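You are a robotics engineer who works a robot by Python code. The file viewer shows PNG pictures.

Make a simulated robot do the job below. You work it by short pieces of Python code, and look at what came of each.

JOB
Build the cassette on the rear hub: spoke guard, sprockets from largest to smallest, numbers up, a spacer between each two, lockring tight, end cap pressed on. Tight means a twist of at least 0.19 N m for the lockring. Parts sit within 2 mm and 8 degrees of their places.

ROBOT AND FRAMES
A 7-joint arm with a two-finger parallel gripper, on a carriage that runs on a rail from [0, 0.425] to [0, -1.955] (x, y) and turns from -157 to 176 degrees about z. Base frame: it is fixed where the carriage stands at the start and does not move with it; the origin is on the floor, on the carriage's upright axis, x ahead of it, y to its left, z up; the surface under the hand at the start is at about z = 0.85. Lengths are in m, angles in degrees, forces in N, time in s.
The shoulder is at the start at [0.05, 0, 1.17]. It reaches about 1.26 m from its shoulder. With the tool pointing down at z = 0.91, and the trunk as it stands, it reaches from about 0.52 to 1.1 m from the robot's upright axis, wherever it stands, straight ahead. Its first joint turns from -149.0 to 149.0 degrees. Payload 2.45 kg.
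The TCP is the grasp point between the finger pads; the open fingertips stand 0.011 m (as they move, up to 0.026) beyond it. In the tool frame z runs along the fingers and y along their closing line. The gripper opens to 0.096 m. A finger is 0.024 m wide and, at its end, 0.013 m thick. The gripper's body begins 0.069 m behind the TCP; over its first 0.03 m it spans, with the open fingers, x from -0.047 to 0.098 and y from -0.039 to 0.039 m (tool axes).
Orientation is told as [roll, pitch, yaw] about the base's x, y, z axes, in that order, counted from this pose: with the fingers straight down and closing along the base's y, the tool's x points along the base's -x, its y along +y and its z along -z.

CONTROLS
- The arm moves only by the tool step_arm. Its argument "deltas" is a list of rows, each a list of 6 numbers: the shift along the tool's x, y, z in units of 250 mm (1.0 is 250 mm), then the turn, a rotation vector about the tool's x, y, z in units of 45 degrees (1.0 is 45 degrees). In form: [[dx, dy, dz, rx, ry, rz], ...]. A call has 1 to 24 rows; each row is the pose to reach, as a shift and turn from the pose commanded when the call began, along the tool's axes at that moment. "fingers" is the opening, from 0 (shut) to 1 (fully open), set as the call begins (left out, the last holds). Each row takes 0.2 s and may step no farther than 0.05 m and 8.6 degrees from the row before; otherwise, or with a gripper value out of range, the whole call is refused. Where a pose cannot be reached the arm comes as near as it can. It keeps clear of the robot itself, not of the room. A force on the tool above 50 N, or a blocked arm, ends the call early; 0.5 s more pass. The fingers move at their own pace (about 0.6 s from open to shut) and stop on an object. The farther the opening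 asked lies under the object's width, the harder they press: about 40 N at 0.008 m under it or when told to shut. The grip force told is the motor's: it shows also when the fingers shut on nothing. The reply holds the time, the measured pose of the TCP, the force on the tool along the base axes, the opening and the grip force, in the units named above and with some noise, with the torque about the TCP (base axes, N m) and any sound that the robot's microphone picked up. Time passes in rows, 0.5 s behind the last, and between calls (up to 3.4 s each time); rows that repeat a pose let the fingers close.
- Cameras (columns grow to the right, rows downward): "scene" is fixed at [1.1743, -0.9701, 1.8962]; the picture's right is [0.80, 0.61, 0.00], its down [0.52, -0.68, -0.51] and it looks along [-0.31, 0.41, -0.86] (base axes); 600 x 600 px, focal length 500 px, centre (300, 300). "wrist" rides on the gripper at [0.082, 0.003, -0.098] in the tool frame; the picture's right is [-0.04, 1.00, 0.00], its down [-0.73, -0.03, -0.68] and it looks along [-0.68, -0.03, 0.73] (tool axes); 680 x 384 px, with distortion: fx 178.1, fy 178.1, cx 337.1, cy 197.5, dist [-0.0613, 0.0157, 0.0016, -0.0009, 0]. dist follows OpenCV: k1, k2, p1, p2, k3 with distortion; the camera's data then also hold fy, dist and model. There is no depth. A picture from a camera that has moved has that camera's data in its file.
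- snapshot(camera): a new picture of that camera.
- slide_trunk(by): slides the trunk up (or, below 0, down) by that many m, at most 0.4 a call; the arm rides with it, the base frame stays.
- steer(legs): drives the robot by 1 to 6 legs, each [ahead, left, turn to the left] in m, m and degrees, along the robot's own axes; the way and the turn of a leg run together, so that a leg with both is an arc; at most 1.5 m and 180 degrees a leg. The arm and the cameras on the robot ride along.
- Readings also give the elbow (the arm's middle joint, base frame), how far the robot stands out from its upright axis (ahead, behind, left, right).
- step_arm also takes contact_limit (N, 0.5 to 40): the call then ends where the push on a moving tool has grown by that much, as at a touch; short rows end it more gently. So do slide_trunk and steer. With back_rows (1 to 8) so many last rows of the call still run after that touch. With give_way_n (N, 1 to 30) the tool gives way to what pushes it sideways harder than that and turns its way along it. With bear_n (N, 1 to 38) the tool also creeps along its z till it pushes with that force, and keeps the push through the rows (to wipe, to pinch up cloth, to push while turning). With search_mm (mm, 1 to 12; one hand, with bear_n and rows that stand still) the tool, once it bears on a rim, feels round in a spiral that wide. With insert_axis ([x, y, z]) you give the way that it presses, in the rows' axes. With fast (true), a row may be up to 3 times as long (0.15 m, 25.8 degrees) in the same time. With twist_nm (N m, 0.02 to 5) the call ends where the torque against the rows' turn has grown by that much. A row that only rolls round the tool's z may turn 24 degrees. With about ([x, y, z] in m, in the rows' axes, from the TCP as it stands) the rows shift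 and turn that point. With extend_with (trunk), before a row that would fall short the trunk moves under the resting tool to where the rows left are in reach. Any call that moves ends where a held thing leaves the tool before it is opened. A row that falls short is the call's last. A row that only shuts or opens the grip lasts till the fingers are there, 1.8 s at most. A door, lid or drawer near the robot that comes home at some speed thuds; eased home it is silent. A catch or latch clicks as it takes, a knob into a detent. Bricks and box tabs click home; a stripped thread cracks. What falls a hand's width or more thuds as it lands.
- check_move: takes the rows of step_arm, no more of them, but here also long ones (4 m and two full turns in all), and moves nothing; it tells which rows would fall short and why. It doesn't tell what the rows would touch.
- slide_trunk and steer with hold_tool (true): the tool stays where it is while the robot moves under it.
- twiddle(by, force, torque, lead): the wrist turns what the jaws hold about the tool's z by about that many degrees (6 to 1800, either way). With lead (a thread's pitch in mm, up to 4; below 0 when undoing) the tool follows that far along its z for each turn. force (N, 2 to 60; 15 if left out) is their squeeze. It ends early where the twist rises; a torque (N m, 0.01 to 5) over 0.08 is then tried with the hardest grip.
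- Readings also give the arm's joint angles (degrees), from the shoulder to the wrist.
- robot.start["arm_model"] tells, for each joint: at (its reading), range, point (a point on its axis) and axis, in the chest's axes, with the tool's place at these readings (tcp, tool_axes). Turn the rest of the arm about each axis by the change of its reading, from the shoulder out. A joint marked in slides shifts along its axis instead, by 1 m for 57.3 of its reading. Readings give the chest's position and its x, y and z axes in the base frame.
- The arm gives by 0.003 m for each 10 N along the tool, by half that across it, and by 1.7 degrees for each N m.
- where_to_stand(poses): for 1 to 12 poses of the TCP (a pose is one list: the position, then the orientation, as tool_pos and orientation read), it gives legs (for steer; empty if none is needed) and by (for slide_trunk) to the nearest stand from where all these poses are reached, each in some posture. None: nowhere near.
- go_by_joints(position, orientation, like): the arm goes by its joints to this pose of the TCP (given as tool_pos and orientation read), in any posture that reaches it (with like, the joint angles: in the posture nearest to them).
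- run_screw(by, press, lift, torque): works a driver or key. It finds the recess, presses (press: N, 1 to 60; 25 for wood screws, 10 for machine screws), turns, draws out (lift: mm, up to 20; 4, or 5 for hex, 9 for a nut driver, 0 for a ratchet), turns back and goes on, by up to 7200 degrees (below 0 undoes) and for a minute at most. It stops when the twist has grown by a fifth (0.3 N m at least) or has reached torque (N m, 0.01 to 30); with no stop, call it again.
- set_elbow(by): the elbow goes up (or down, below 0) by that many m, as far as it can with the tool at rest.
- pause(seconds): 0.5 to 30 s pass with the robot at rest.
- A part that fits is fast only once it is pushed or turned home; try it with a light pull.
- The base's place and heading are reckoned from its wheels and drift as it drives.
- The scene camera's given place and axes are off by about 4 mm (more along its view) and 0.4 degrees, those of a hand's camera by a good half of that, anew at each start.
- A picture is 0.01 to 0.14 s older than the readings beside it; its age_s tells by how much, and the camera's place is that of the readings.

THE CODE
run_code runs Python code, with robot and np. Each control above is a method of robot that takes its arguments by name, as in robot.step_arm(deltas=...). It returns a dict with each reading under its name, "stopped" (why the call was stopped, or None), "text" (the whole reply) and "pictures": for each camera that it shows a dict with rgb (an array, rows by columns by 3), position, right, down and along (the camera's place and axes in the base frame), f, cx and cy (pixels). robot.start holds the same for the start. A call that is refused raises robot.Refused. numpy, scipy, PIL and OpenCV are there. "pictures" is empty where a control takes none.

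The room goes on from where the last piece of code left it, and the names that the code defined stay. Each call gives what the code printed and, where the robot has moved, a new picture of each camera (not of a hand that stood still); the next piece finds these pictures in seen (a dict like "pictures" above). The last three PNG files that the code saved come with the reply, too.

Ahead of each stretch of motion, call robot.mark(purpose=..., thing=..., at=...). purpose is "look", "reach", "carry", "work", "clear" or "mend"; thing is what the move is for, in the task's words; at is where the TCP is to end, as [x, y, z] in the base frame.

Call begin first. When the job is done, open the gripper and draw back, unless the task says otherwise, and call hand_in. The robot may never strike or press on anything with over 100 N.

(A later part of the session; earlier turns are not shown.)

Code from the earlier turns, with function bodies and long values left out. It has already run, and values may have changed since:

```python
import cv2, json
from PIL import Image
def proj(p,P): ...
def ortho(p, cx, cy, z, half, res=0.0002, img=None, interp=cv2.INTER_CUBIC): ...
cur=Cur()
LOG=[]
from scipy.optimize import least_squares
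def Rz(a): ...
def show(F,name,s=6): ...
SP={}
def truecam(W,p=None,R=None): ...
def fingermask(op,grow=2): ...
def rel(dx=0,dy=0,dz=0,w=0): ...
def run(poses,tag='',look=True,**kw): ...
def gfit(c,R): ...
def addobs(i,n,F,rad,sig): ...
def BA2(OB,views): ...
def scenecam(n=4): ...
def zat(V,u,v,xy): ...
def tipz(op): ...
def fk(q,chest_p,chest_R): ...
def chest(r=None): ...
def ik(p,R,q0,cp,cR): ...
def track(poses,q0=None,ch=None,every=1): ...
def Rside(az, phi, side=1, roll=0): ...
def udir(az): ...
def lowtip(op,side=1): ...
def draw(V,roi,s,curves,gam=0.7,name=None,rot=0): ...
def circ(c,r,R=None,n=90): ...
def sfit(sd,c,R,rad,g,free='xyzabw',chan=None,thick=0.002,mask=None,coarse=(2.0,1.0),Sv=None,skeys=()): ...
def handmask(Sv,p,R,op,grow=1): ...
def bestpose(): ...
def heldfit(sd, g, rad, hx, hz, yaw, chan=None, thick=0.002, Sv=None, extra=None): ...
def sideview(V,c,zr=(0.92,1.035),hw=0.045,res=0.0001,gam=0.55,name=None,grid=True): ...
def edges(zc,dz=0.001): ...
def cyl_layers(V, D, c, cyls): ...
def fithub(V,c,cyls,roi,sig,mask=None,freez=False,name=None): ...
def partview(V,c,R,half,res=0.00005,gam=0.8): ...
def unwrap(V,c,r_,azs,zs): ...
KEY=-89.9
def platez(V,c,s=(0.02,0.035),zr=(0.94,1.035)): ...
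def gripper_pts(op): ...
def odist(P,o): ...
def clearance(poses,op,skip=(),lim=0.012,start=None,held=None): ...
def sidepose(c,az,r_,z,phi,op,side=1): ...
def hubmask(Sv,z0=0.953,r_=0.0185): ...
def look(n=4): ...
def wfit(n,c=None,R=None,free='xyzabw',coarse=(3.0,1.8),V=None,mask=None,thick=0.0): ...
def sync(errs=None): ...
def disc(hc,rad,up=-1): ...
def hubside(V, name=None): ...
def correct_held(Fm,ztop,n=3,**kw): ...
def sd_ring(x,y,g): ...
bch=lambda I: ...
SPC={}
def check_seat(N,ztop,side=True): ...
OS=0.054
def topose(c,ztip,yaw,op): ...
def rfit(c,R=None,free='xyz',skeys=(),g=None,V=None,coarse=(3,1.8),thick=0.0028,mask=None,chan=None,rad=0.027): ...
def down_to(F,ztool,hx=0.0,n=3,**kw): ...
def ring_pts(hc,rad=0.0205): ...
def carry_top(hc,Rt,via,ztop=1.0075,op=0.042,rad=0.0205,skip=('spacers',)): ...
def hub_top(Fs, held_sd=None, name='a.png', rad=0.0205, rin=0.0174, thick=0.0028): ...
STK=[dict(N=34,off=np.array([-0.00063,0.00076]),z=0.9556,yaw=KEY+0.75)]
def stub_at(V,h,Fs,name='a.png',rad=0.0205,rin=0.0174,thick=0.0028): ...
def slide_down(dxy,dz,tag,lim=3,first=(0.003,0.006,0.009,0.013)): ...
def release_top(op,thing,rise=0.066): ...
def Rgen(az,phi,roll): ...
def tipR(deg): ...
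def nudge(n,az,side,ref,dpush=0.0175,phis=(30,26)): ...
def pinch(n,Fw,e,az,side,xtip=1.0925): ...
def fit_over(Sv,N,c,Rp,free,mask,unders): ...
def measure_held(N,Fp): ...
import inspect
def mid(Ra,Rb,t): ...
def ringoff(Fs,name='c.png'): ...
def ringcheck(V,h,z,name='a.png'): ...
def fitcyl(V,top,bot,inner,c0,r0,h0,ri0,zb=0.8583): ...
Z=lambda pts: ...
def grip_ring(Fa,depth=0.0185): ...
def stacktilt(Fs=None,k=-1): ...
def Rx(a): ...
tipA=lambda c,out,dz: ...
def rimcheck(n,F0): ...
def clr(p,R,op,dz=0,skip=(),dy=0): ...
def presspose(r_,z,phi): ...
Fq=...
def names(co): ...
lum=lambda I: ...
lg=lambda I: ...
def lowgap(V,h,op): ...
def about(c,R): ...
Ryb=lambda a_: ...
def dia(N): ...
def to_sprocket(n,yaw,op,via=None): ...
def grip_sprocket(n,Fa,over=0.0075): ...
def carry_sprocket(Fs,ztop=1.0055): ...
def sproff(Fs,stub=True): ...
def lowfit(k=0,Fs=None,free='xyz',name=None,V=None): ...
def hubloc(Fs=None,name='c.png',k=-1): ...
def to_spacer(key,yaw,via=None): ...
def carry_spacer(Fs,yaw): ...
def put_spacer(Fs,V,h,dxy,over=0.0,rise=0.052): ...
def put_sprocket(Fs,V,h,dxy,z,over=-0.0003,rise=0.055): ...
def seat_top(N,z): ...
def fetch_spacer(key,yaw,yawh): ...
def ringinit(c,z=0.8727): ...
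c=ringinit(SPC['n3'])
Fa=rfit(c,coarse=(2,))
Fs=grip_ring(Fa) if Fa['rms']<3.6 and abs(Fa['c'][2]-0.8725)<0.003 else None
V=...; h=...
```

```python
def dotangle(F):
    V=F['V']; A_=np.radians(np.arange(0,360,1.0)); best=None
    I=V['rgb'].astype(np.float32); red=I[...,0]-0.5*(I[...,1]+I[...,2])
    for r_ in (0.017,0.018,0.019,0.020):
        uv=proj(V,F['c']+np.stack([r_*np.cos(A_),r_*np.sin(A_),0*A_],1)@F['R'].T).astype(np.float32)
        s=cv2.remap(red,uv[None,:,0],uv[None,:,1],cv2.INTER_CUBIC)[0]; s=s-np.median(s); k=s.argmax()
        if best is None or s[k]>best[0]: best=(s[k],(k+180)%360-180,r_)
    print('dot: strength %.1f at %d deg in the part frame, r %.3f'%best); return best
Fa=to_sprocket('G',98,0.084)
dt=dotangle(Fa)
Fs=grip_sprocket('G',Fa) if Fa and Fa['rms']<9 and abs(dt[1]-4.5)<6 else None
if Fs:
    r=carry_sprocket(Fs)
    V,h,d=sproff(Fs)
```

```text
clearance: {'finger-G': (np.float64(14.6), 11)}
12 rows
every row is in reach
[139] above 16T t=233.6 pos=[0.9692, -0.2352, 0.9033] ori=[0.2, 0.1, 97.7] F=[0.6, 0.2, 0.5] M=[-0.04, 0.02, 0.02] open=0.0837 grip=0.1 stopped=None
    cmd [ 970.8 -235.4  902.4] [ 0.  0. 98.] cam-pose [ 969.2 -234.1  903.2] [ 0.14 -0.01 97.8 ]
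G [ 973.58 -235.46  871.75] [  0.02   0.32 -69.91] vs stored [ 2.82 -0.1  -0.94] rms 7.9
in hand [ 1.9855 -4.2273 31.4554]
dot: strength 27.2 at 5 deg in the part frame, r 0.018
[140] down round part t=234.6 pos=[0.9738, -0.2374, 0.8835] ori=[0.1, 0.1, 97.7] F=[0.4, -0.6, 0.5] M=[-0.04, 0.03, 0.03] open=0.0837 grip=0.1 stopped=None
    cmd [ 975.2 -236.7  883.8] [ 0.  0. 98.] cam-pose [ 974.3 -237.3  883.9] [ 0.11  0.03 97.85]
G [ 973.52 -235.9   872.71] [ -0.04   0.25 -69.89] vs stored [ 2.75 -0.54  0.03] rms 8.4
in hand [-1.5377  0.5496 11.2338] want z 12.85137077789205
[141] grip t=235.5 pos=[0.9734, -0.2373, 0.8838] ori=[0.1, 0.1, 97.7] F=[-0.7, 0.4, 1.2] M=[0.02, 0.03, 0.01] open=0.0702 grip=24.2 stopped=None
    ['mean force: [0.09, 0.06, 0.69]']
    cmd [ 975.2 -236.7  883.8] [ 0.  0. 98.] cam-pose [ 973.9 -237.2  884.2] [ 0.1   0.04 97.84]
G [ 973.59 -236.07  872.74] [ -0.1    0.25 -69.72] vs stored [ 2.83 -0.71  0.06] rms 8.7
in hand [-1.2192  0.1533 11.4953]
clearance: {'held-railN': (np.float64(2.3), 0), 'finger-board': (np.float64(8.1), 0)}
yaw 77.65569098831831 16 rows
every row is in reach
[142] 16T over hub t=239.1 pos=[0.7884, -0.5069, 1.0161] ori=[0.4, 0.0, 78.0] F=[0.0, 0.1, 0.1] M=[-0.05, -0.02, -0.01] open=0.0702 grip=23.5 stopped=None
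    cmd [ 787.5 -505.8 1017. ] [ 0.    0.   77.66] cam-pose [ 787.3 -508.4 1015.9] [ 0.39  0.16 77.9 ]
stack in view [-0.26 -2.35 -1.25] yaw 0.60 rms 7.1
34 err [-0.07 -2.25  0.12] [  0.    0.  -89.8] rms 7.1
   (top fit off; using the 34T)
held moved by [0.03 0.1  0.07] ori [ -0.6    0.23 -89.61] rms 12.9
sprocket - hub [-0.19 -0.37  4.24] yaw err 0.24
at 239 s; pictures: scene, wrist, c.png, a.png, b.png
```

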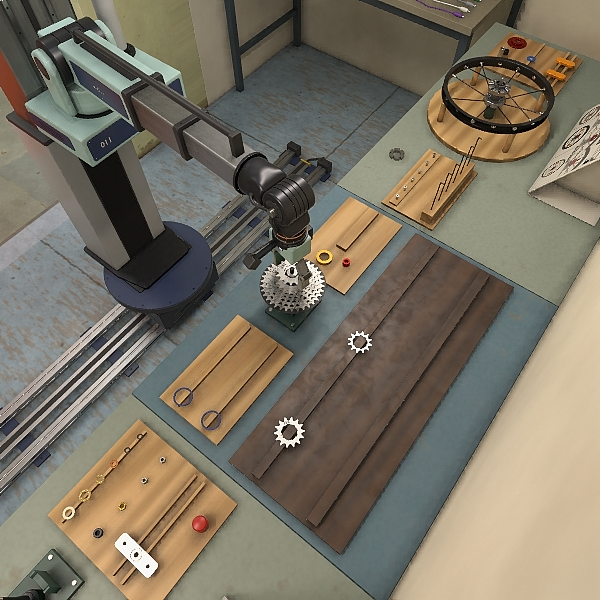

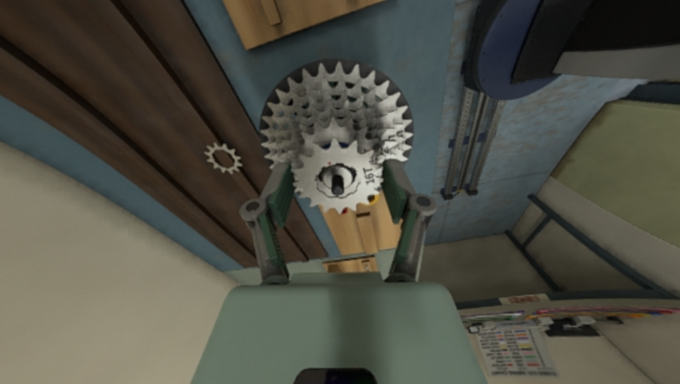

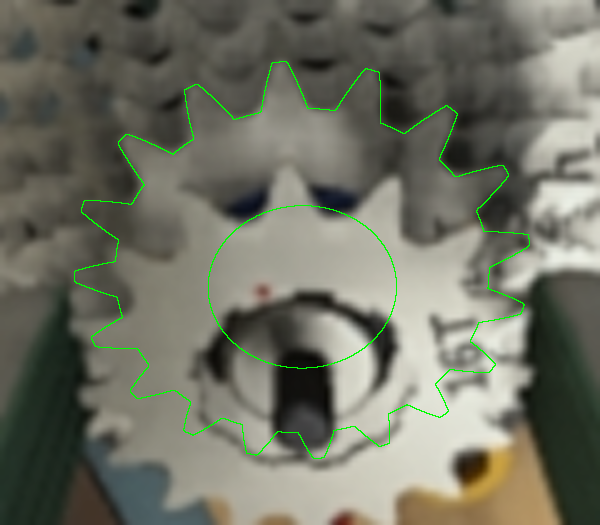

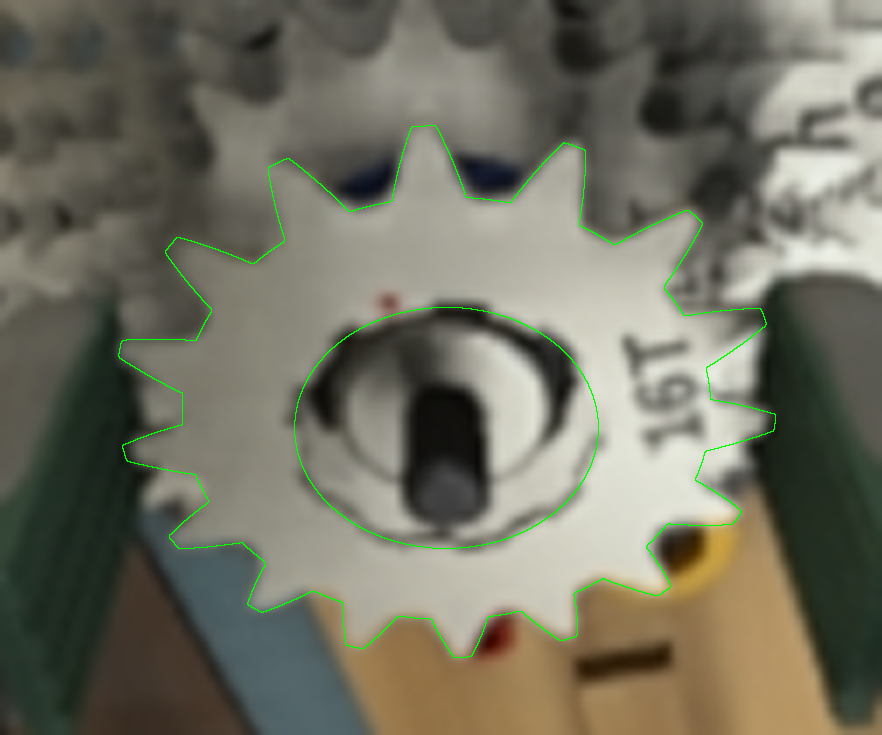

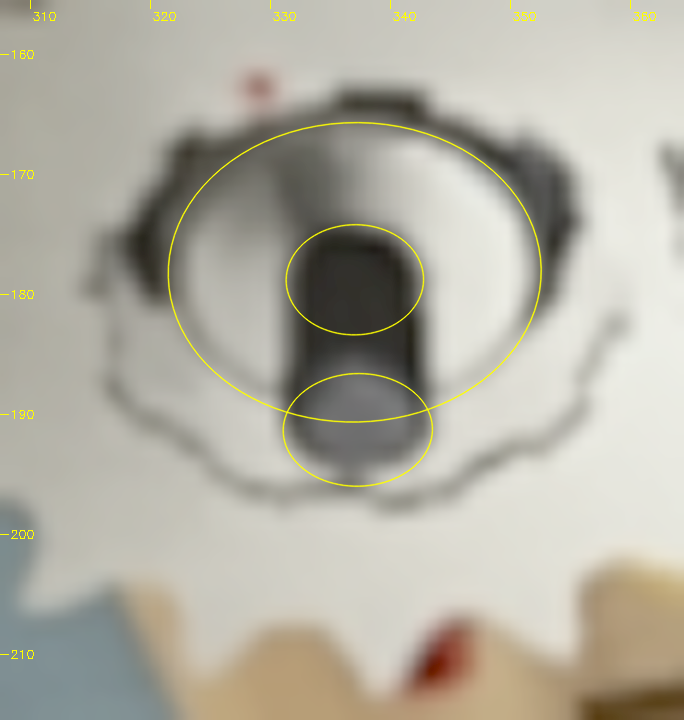

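```python
ok=put_sprocket(Fs,V,h,(0.0002,0.0),0.9827,over=0.0,rise=0.054)
```

```text
gap 0.016423164015555436
[143] 16T down t=240.6 pos=[0.7875, -0.5073, 1.0008] ori=[0.4, 0.0, 78.0] F=[0.1, -0.4, -0.8] M=[-0.02, -0.01, -0.02] open=0.0702 grip=23.0 stopped=None
    cmd [ 787.7 -505.8 1000.6] [ 0.    0.   77.66] cam-pose [ 787.4 -506.5 1002.8] [ 0.36 -0.04 77.83]
stack in view [ 0.34 -0.07 -0.32] yaw -0.35 rms 8.1
34 err [-0.04 -0.27  2.02] [  0.    0.  -89.8] rms 7.2
   (top fit off; using the 34T)
held moved by [-0.12  0.08  0.62] ori [ -0.76   1.95 -89.37] rms 13.0
sprocket - hub [ -0.09  -0.42 -10.68] yaw err 0.17
gap 0.00154936438324349
[144] release t=241.3 pos=[0.7877, -0.5072, 1.0007] ori=[0.4, 0.0, 78.0] F=[0.0, 0.3, 0.6] M=[0.03, -0.01, 0.0] open=0.0801 grip=0.0 stopped=None
    ['mean force: [-0.06, -0.19, 0.1]']
    cmd [ 787.7 -505.8 1000.6] [ 0.    0.   77.66] cam-pose [ 787.5 -506.5 1002.7] [ 0.35 -0.03 77.83]
[145] rise t=242.4 pos=[0.7876, -0.5088, 1.0534] ori=[0.4, 0.0, 78.0] F=[0.5, -0.2, 0.3] M=[0.03, 0.0, 0.0] open=0.0801 grip=0.1 stopped=None
    cmd [ 787.7 -505.8 1054.6] [ 0.    0.   77.66] cam-pose [ 786.5 -507.1 1054. ] [ 0.32  0.03 77.9 ]
16 free fit [-0.55 -0.34 -0.03] [ -0.41   2.53 -88.51] rms 10.9
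34 err [-0.44 -0.86  0.85] [  0.    0.  -89.8] rms 8.5
top vs 34T, off the model by [-0.11  0.52 -0.89]
at 242 s; pictures: scene, wrist, c.png, b.png, a.png
```

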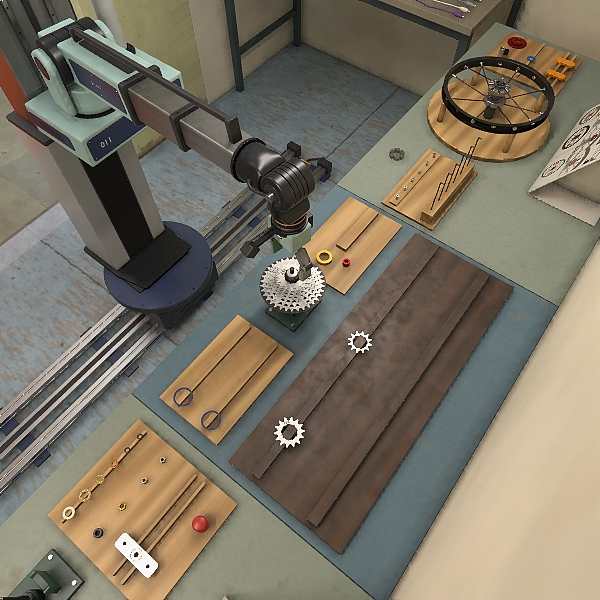

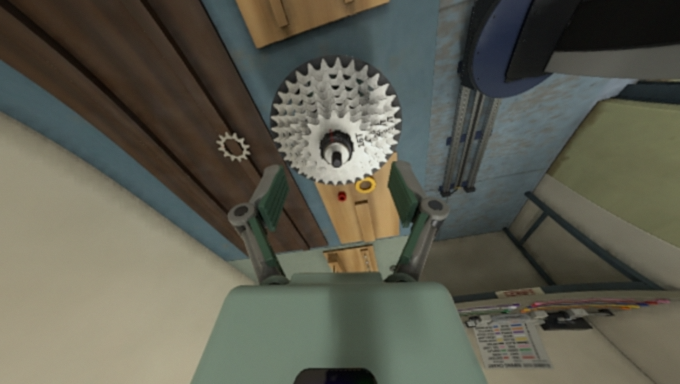

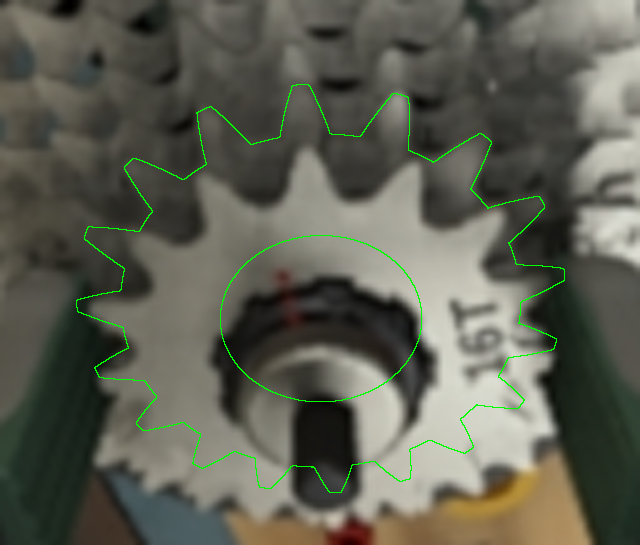

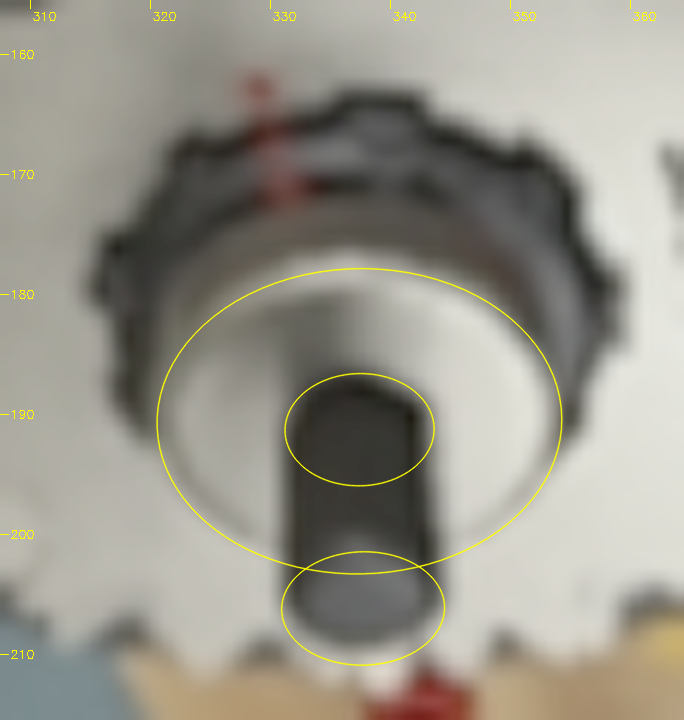

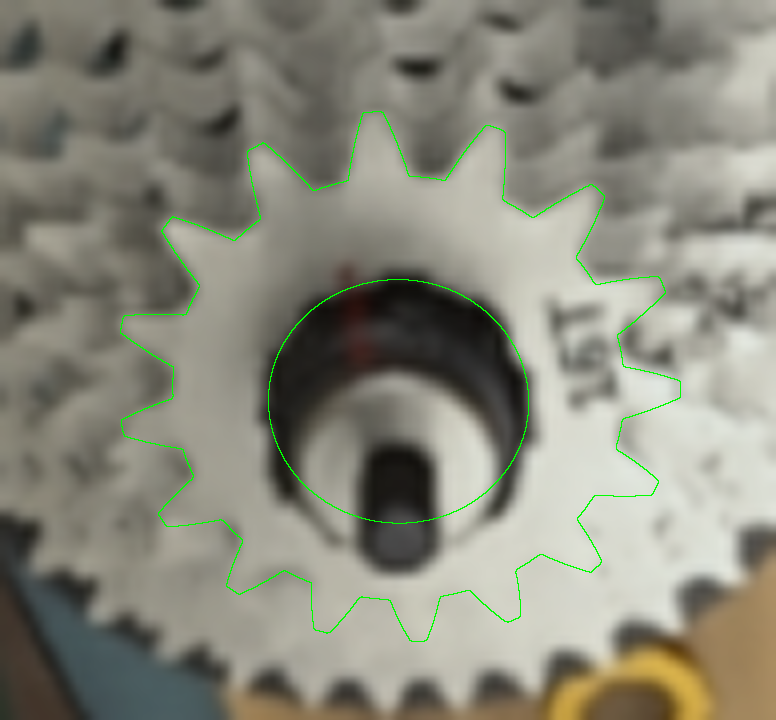

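```python
STK[-1]['yaw']=KEY+0.4
exec(inspect.getsource(fetch_spacer).replace("Fa=rfit(c);","Fa=rfit(ringinit(c),coarse=(2,));").replace("Fa['rms']<4","Fa['rms']<3.6 and abs(Fa['c'][2]-0.8725)<0.003"))
SPC['f4']=SPC['f4']+[-0.001,-0.002,0]; SPC['n4']=SPC['n4']+[-0.001,-0.003,0]
Fs=fetch_spacer('f4',82,80)
if Fs: V,h,d=ringoff(Fs)
```

```text
clearance: {'finger-spacers': (np.float64(14.0), 11)}
12 rows
every row is in reach
[146] to spacer f4 t=245.4 pos=[0.8265, -0.8352, 0.9121] ori=[0.0, -0.3, 81.8] F=[0.3, -0.5, -0.7] M=[0.0, 0.03, 0.01] open=0.0543 grip=0.1 stopped=None
    cmd [ 826.3 -834.   912.2] [ 0.  0. 82.] cam-pose [ 825.7 -835.4  912.8] [ 0.05 -0.26 81.82]
 [ 825.63 -836.38  872.8 ] [0. 0. 0.] rms 2.65 {'ro': 20.5, 'ri': 17.4}
   in hand [ 1.16 -0.1  39.97]
[147] down round part t=246.5 pos=[0.826, -0.8374, 0.8907] ori=[0.0, -0.3, 81.8] F=[-0.2, 0.0, 0.5] M=[0.03, -0.01, 0.04] open=0.0543 grip=0.1 stopped=None
    cmd [ 826.2 -835.2  890.8] [ 0.  0. 82.] cam-pose [ 827.5 -836.7  891.1] [-0.01 -0.26 81.85]
 [ 827.38 -836.25  871.48] [0.87 0.16 0.  ] rms 2.84 {'ro': 20.5, 'ri': 17.4}
   in hand [-0.36  0.17 19.6 ]
[148] grip t=247.3 pos=[0.8259, -0.8373, 0.8906] ori=[0.0, -0.3, 81.8] F=[0.4, 0.3, 0.0] M=[-0.03, -0.01, 0.01] open=0.0414 grip=23.2 stopped=None
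    ['mean force: [0.04, -0.03, 0.54]']
    cmd [ 826.2 -835.2  890.8] [ 0.  0. 82.] cam-pose [ 827.4 -836.6  890.9] [-0.01 -0.28 81.85]
 [ 827.31 -835.96  871.13] [1.12 0.01 0.  ] rms 2.89 {'ro': 20.5, 'ri': 17.4}
   in hand [-0.51  0.16 19.77]
clearance: {'held-hub': (np.float64(3.0), 14), 'finger-hub': (np.float64(3.3), 14), 'finger-board3': (np.float64(9.7), 0), 'held-axle': (np.float64(10.1), 10)}
[149] spacer over hub t=250.8 pos=[0.7875, -0.5053, 1.0235] ori=[0.2, -0.1, 80.2] F=[0.0, 0.3, 0.6] M=[0.03, 0.02, 0.02] open=0.0414 grip=23.2 stopped=None
    cmd [ 787.7 -505.1 1023.3] [ 0.  0. 80.] cam-pose [ 788.2 -505.3 1023.8] [ 0.09  0.06 80.24]
stack in view [-1.22 -1.79  0.11] yaw 3.23 rms 11.7
34 err [ 0.18 -1.56  1.07] [  0.    0.  -89.8] rms 7.2
   (top fit off; using the 34T)
ring - hub [0.29 1.35 2.96]
at 251 s; pictures: scene, wrist, b.png, a.png, c.png
```

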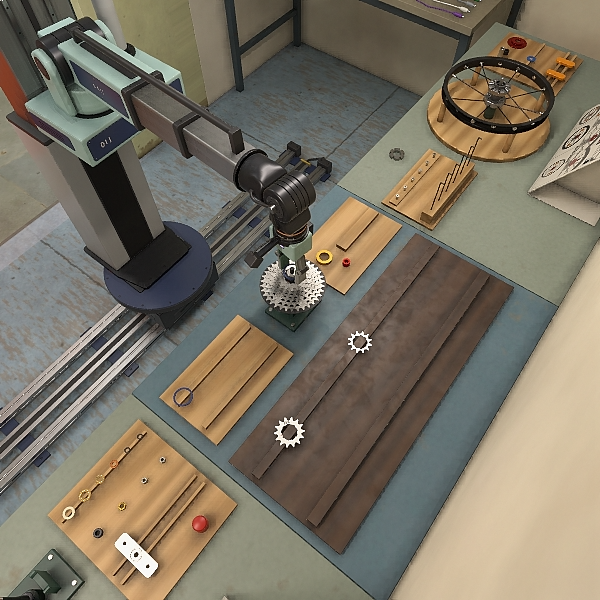

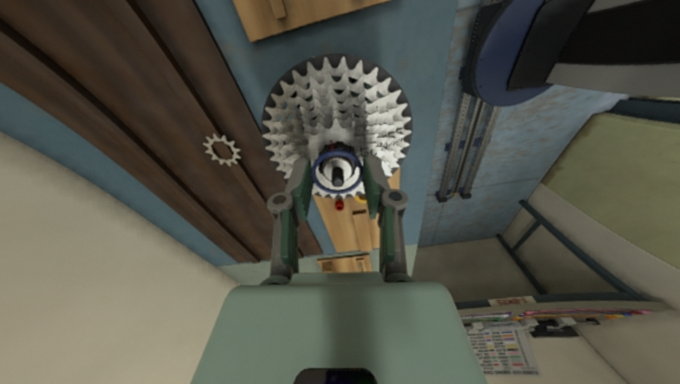

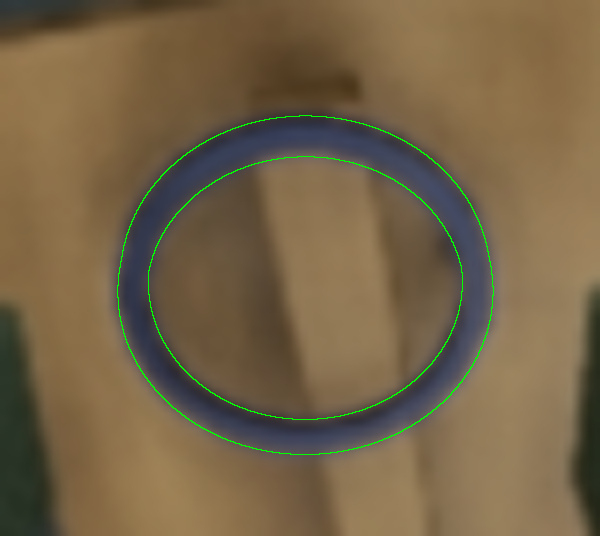

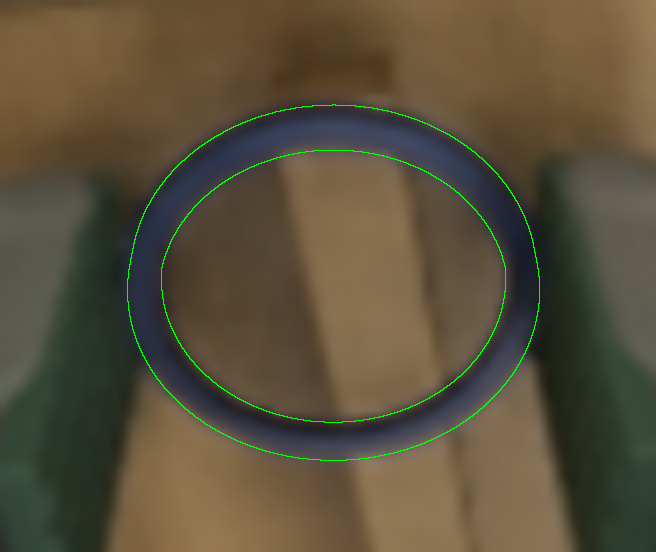

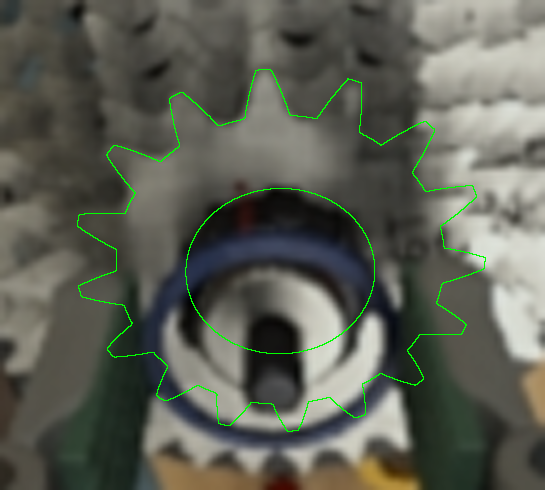

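```python
ok=put_spacer(Fs,V,h,(-0.0003,-0.0006),over=0.0005,rise=0.045)
```

```text
gap 0.013963891803032258
[150] spacer down t=252.3 pos=[0.787, -0.5064, 1.0077] ori=[0.2, -0.1, 80.2] F=[-0.3, -0.8, -0.2] M=[-0.01, -0.05, -0.01] open=0.0414 grip=22.9 stopped=None
    cmd [ 787.4 -505.7 1008.8] [ 0.  0. 80.] cam-pose [ 785.6 -505.6 1008.4] [ 0.02 -0.05 80.31]
stack in view [-2.84 -4.94  9.4 ] yaw 0.36 rms 10.8
34 err [-1.6  -0.63  0.32] [  0.    0.  -89.8] rms 7.7
   (top fit off; using the 34T)
ring - hub [ -0.43   0.15 -11.71]
gap -0.0006652707829493121
[151] release t=253.2 pos=[0.787, -0.5065, 1.0077] ori=[0.2, -0.1, 80.2] F=[0.0, -0.1, 0.3] M=[0.0, -0.01, 0.02] open=0.0506 grip=0.1 stopped=None
    ['mean force: [0.25, 0.12, -0.09]']
    cmd [ 787.4 -505.7 1008.8] [ 0.  0. 80.] cam-pose [ 785.6 -505.6 1008.3] [ 0.03 -0.05 80.31]
[152] rise t=254.3 pos=[0.7853, -0.5074, 1.0529] ori=[0.2, -0.1, 80.2] F=[-0.3, 0.1, -0.3] M=[-0.03, -0.03, -0.03] open=0.0506 grip=0.1 stopped=None
    cmd [ 787.4 -505.7 1053.8] [ 0.  0. 80.] cam-pose [ 784.4 -506.5 1052.3] [ 0.09  0.02 80.25]
stack in view [-1.07 -0.36 -1.91] yaw 0.92 rms 10.2
34 err [-1.05 -0.97  0.35] [  0.    0.  -89.8] rms 7.9
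   (top fit off; using the 34T)
at 254 s; pictures: scene, wrist, b.png, c.png, a.png
```

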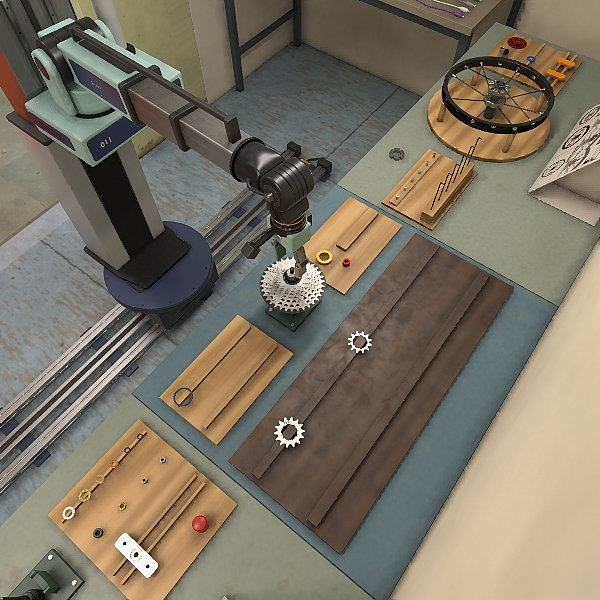

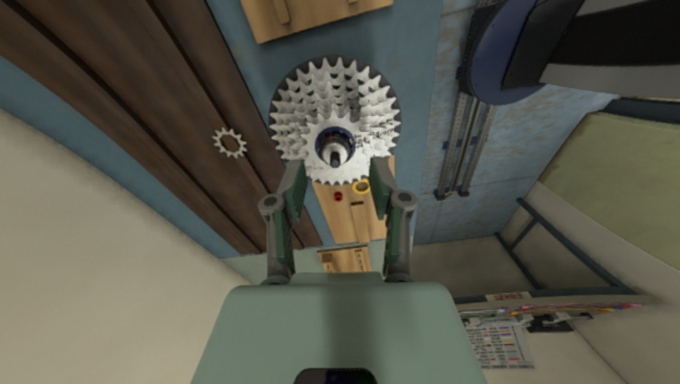

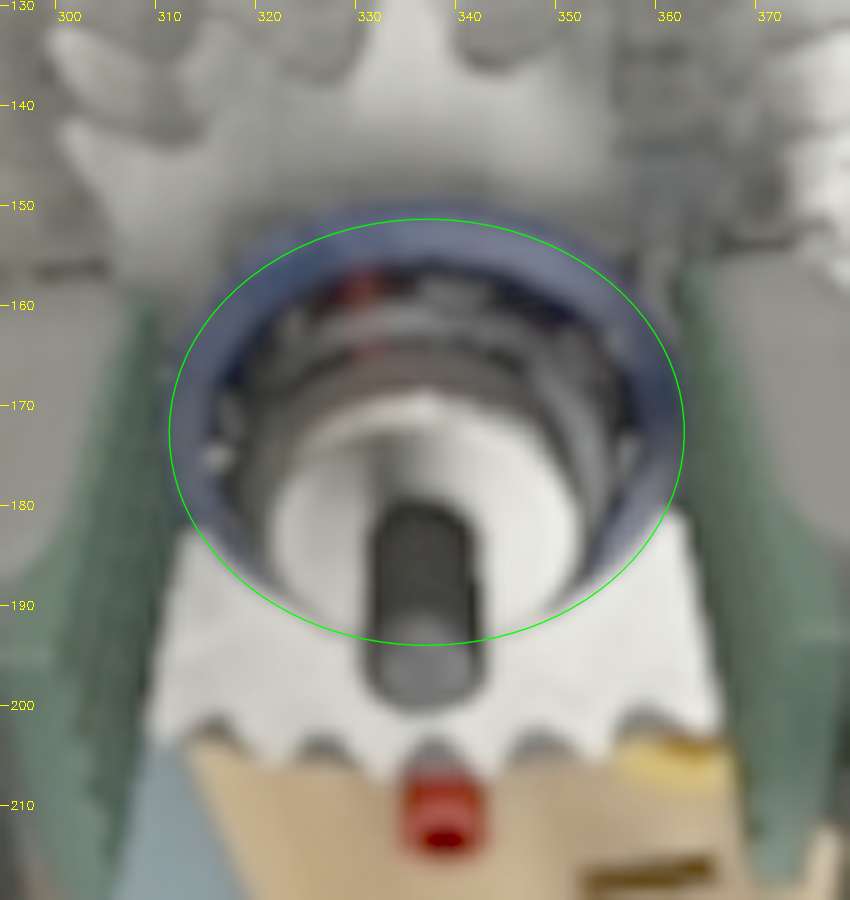

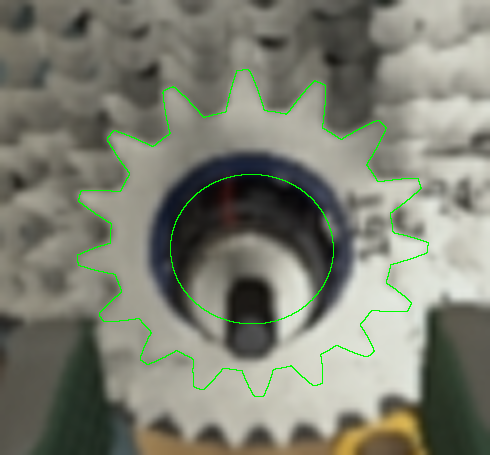

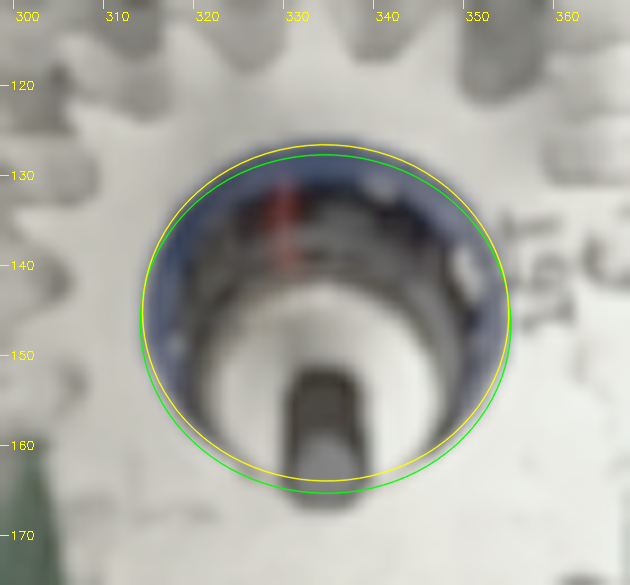

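```python
Fa=to_sprocket('H',75,0.076)
dt=dotangle(Fa)
Fs=grip_sprocket('H',Fa,over=0.0068) if Fa and Fa['rms']<10 and abs(dt[1]-4.5)<6 else None
if Fs:
    r=carry_sprocket(Fs)
    V,h,d=sproff(Fs)
```

```text
clearance: {'finger-H': (np.float64(14.6), 10)}
11 rows
every row is in reach
[153] above 14T t=256.9 pos=[0.9724, -0.7537, 0.903] ori=[0.1, -0.1, 75.1] F=[0.4, -0.5, 0.2] M=[0.02, 0.01, -0.01] open=0.0765 grip=0.1 stopped=None
    cmd [ 972.2 -752.2  905.1] [ 0.  0. 75.] cam-pose [ 972.3 -754.   901.9] [ 0.11  0.04 75.23]
H [ 971.82 -756.18  872.04] [   0.04    0.17 -124.9 ] vs stored [-0.38 -3.93 -0.65] rms 9.5
in hand [ 2.2243 -0.1531 29.9089]
dot: strength 28.8 at 4 deg in the part frame, r 0.018
[154] down round part t=257.9 pos=[0.9723, -0.7557, 0.8887] ori=[0.0, 0.0, 75.1] F=[-0.3, 0.5, 0.0] M=[-0.01, -0.04, -0.01] open=0.0765 grip=0.1 stopped=None
    cmd [ 971.8 -754.4  890.7] [ 0.  0. 75.] cam-pose [ 971.3 -755.3  889.1] [ 0.03  0.17 75.24]
H [ 971.99 -755.85  872.34] [  -0.06    0.03 -124.88] vs stored [-0.21 -3.61 -0.35] rms 8.7
in hand [ 0.2721 -0.8467 16.7249] want z 15.54584115278498
[155] grip t=258.4 pos=[0.9724, -0.7557, 0.8887] ori=[0.0, 0.0, 75.1] F=[-0.2, -0.4, 0.4] M=[-0.02, -0.06, -0.02] open=0.0595 grip=10.0 stopped=None
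    ['mean force: [-0.04, 0.06, 0.26]']
    cmd [ 971.8 -754.4  890.7] [ 0.  0. 75.] cam-pose [ 971.4 -755.3  889.1] [ 0.02  0.18 75.24]
H [ 971.02 -756.05  872.65] [  -0.25   -0.21 -127.69] vs stored [-1.18 -3.81 -0.03] rms 8.7
in hand [ 0.8163  0.1291 16.4957]
poor grip
at 258 s; pictures: scene, wrist, a.png
```

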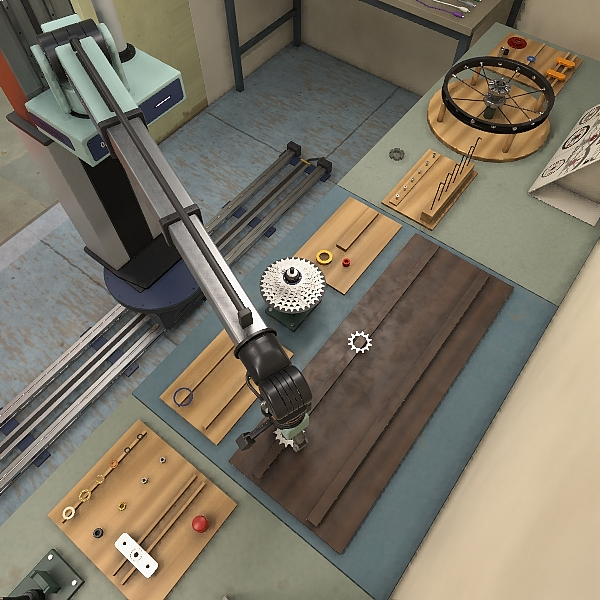

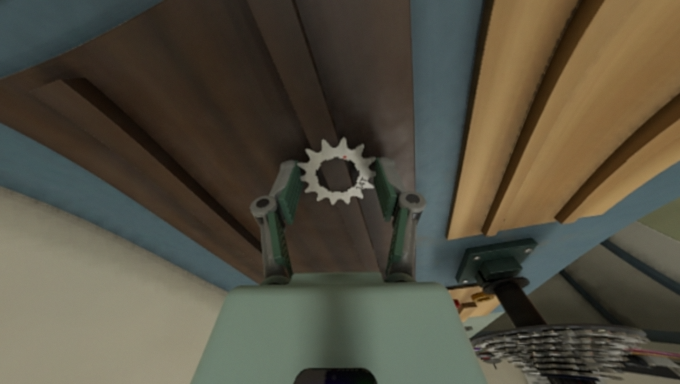

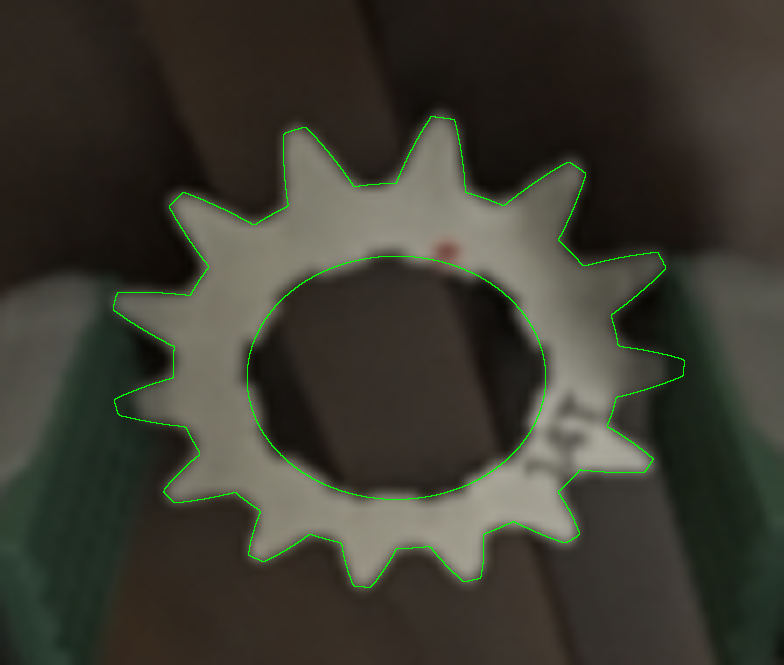

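```python
def regrip(n,op):
    r=run([rel()],'squeeze',fingers=op/0.096)
    V=truecam(cur.W); Fs=wfit(n,V['tp']+V['tR']@Fq['hc'],V['tR']@Fq['hR'],coarse=(2.2,1.5)); show(Fs,'a.png',7); print('in hand',Fs['hc']*1000)
    Fs['rad']=dia(SP[n]['N'])/2; Fs['n']=n; Fs['op']=r['opening']
    return Fs if r['grip_force']>15 and abs(Fs['ori'][:2]).max()<2 else None
V=truecam(cur.W); Fq=wfit('H',V['tp']+V['tR']@[0.0008,0,0.0165],Rz(-127.7),coarse=(1.5,))
Fs=regrip('H',0.0533)
if Fs:
    r=carry_sprocket(Fs)
    V,h,d=sproff(Fs)
```

```text
H [ 971.02 -756.05  872.65] [  -0.25   -0.21 -127.69] vs stored [-1.18 -3.81 -0.03] rms 8.7
[156] squeeze t=259.2 pos=[0.9724, -0.7557, 0.8888] ori=[0.0, 0.0, 75.1] F=[0.7, -0.1, -0.5] M=[0.01, 0.02, 0.02] open=0.0595 grip=22.0 stopped=None
    ['mean force: [-0.23, 0.32, -0.02]']
    cmd [ 971.8 -754.4  890.7] [ 0.  0. 75.] cam-pose [ 971.3 -755.3  889.2] [ 0.01  0.19 75.24]
H [ 970.95 -756.13  872.73] [  -0.22   -0.28 -127.71] vs stored [-1.25 -3.88  0.04] rms 8.9
in hand [ 0.8578  0.1098 16.5061]
clearance: {'held-railN': (np.float64(4.1), 0)}
yaw 113.04979002818887 16 rows
every row is in reach
[157] 14T over hub t=262.9 pos=[0.7869, -0.5065, 1.0226] ori=[0.1, -0.1, 112.9] F=[-0.3, 0.7, -0.5] M=[0.01, 0.03, -0.01] open=0.0595 grip=22.7 stopped=None
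    cmd [ 787.4 -503.7 1022. ] [  0.     0.   113.05] cam-pose [ 786.3 -505.5 1022.7] [  0.05  -0.18 112.99]
stack in view [ 0.17 -0.62 -1.54] yaw 1.24 rms 7.9
34 err [ 0.53 -0.81  0.64] [  0.    0.  -89.8] rms 7.4
   (top fit off; using the 34T)
held moved by [-0.09  0.13 -0.16] ori [ -0.97   0.05 -89.81] rms 15.9
sprocket - hub [-1.6  -0.93  5.5 ] yaw err -0.06
at 263 s; pictures: scene, wrist, c.png, a.png, b.png
```

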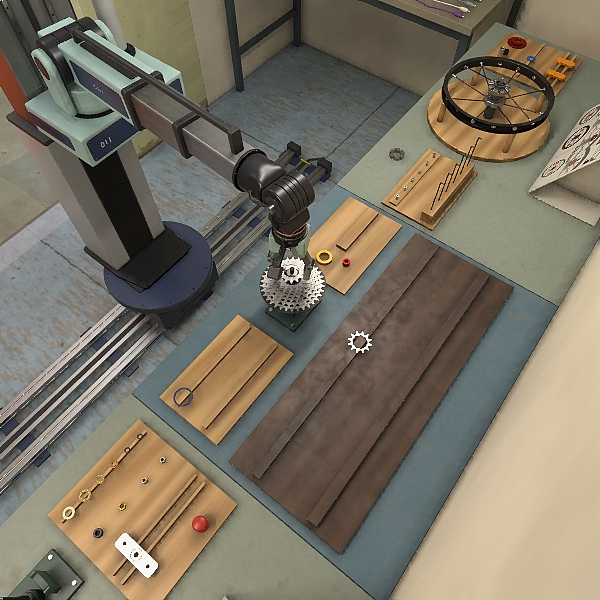

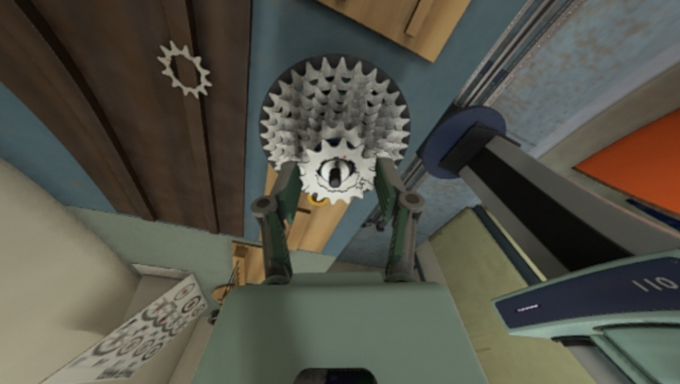

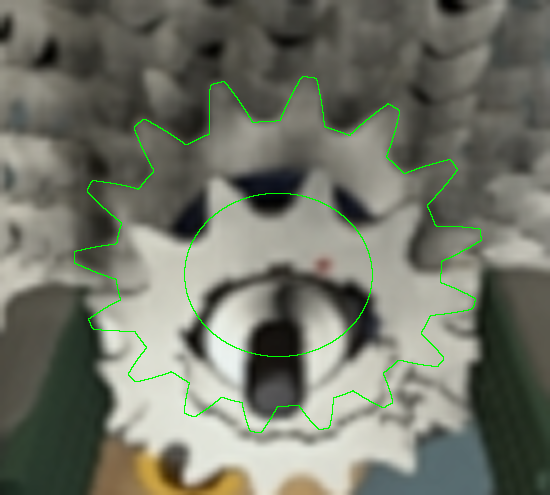

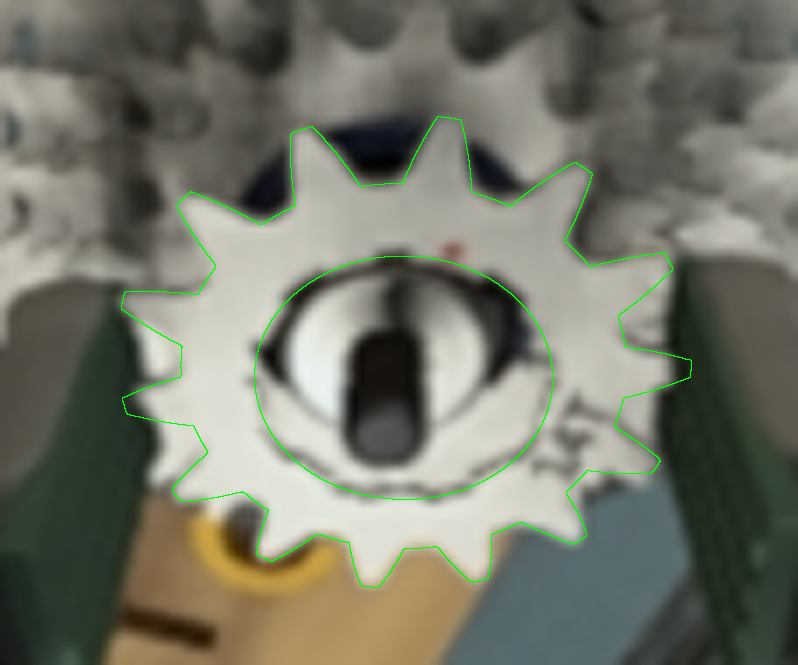

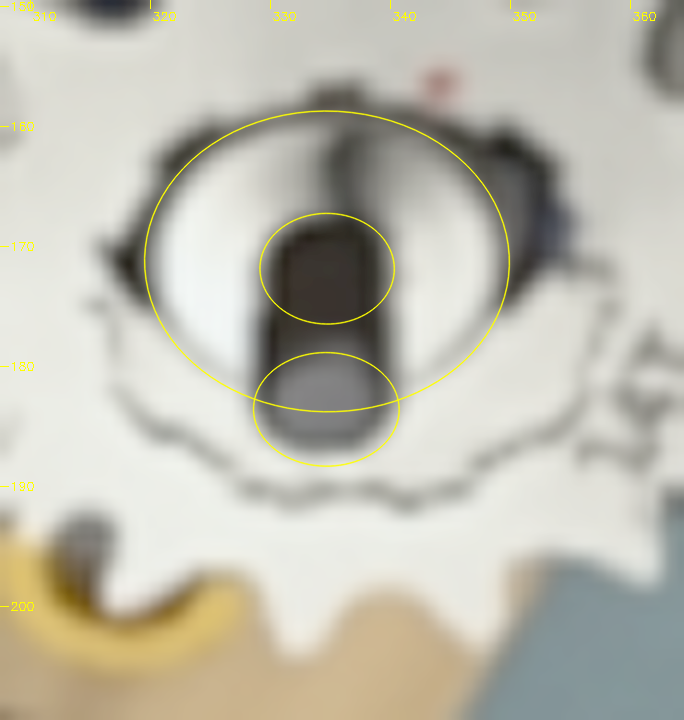

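```python
Fs['op']=0.0620
ok=put_sprocket(Fs,V,h,(0.0015,0.0003),0.9867,over=0.0012,rise=0.048)
```

```text
gap 0.016524260642268973
[158] 14T down t=264.3 pos=[0.7871, -0.506, 1.0047] ori=[0.1, 0.0, 112.9] F=[0.3, -1.8, 0.7] M=[-0.06, -0.01, -0.01] open=0.0595 grip=22.4 stopped=None
    cmd [ 788.9 -503.4 1004.3] [  0.     0.   113.05] cam-pose [ 787.8 -503.9 1005.1] [  0.04  -0.03 112.93]
stack in view [-0.39 -5.29  0.33] yaw 4.04 rms 9.8
34 err [0.43 0.09 1.18] [  0.    0.  -89.8] rms 7.7
   (top fit off; using the 34T)
held moved by [ 0.15 -0.04  0.67] ori [ -0.15   1.24 -90.27] rms 15.0
sprocket - hub [  0.02  -0.27 -12.55] yaw err -0.12
gap -0.001497540867693603
[159] release t=265.2 pos=[0.7885, -0.5049, 1.0041] ori=[0.1, 0.0, 112.9] F=[0.4, -0.4, -0.4] M=[0.0, -0.02, 0.02] open=0.0716 grip=0.0 stopped=None
    ['mean force: [0.02, -0.88, 1.07]']
    cmd [ 788.9 -503.4 1004.3] [  0.     0.   113.05] cam-pose [ 788.2 -503.8 1003.3] [  0.08   0.01 112.94]
[160] rise t=266.3 pos=[0.7879, -0.5052, 1.0494] ori=[0.1, 0.0, 112.9] F=[0.1, -0.2, 0.2] M=[0.0, -0.02, -0.01] open=0.0716 grip=0.0 stopped=None
    cmd [ 788.9 -503.4 1052.3] [  0.     0.   113.05] cam-pose [ 786.4 -504.8 1050. ] [ -0.     0.01 112.98]
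14 free fit [-0.96 -1.03  0.71] [  1.62   3.62 -90.45] rms 9.1
34 err [-0.83 -1.3   1.13] [  0.    0.  -89.8] rms 8.2
top vs 34T, off the model by [-0.12  0.28 -0.43]
at 266 s; pictures: scene, wrist, c.png, b.png, a.png
```

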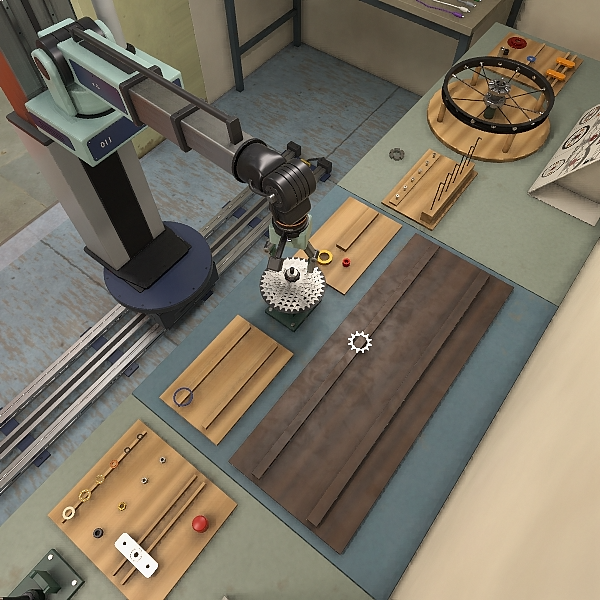

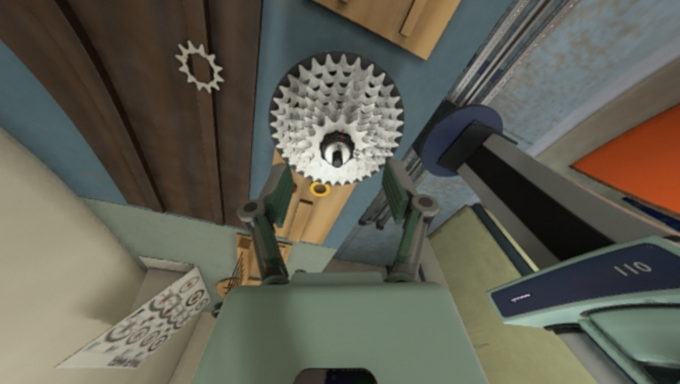

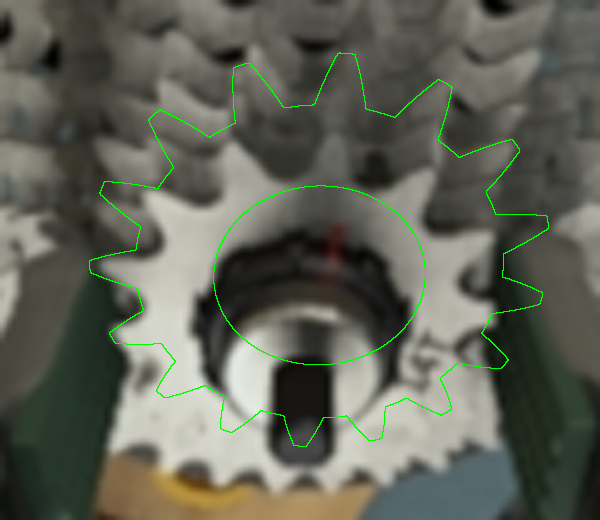

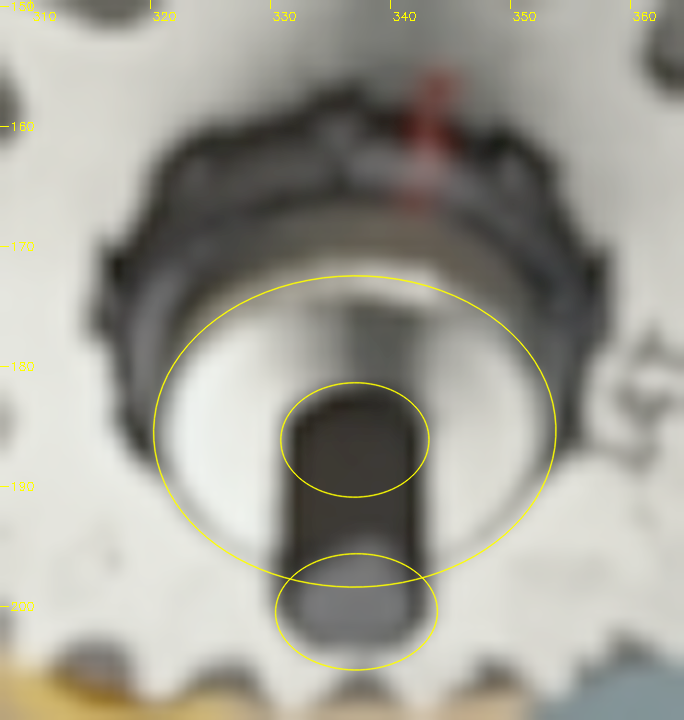

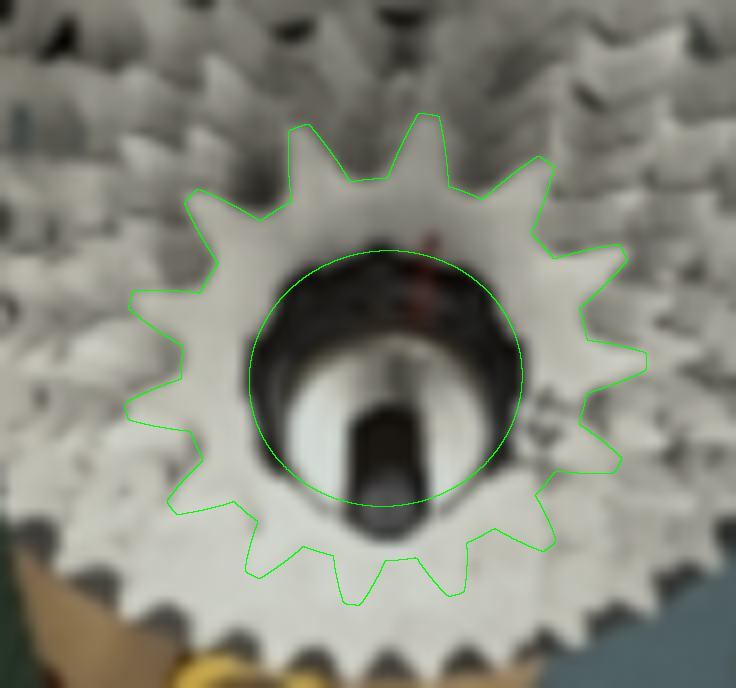

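```python
STK[-1]['yaw']=KEY
ims=[]
for i in (157,160,128,80):
    V=truecam(LOG[i]); F_=wfit('I',coarse=(4,2.5,1.5),V=V,free='xyzw'); dotangle(F_)
    im=ortho(V,F_['c'][0],F_['c'][1],F_['c'][2],0.032,0.00013); ims.append((255*(im/im.max())**0.9).astype(np.uint8))
Image.fromarray(np.vstack([np.hstack(ims[:2]),np.hstack(ims[2:])])).save('a.png')
```

```text
I [ 970.19 -495.35  874.72] [  0.     0.   -84.87] vs stored [-1.3  -1.55  2.04] rms 7.9
dot: strength 26.2 at 64 deg in the part frame, r 0.018
I [ 968.88 -495.83  875.61] [  0.     0.   -84.78] vs stored [-2.6  -2.03  2.92] rms 7.0
dot: strength 17.3 at 64 deg in the part frame, r 0.018
I [ 971.03 -495.85  874.15] [  0.    0.  -84.7] vs stored [-0.45 -2.05  1.46] rms 8.5
dot: strength 4.5 at -152 deg in the part frame, r 0.017
I [ 971.49 -493.8   872.69] [  0.    0.  -85.3] vs stored [0. 0. 0.] rms 0.0
dot: strength 3.5 at -174 deg in the part frame, r 0.020
at 266 s; pictures: a.png
```

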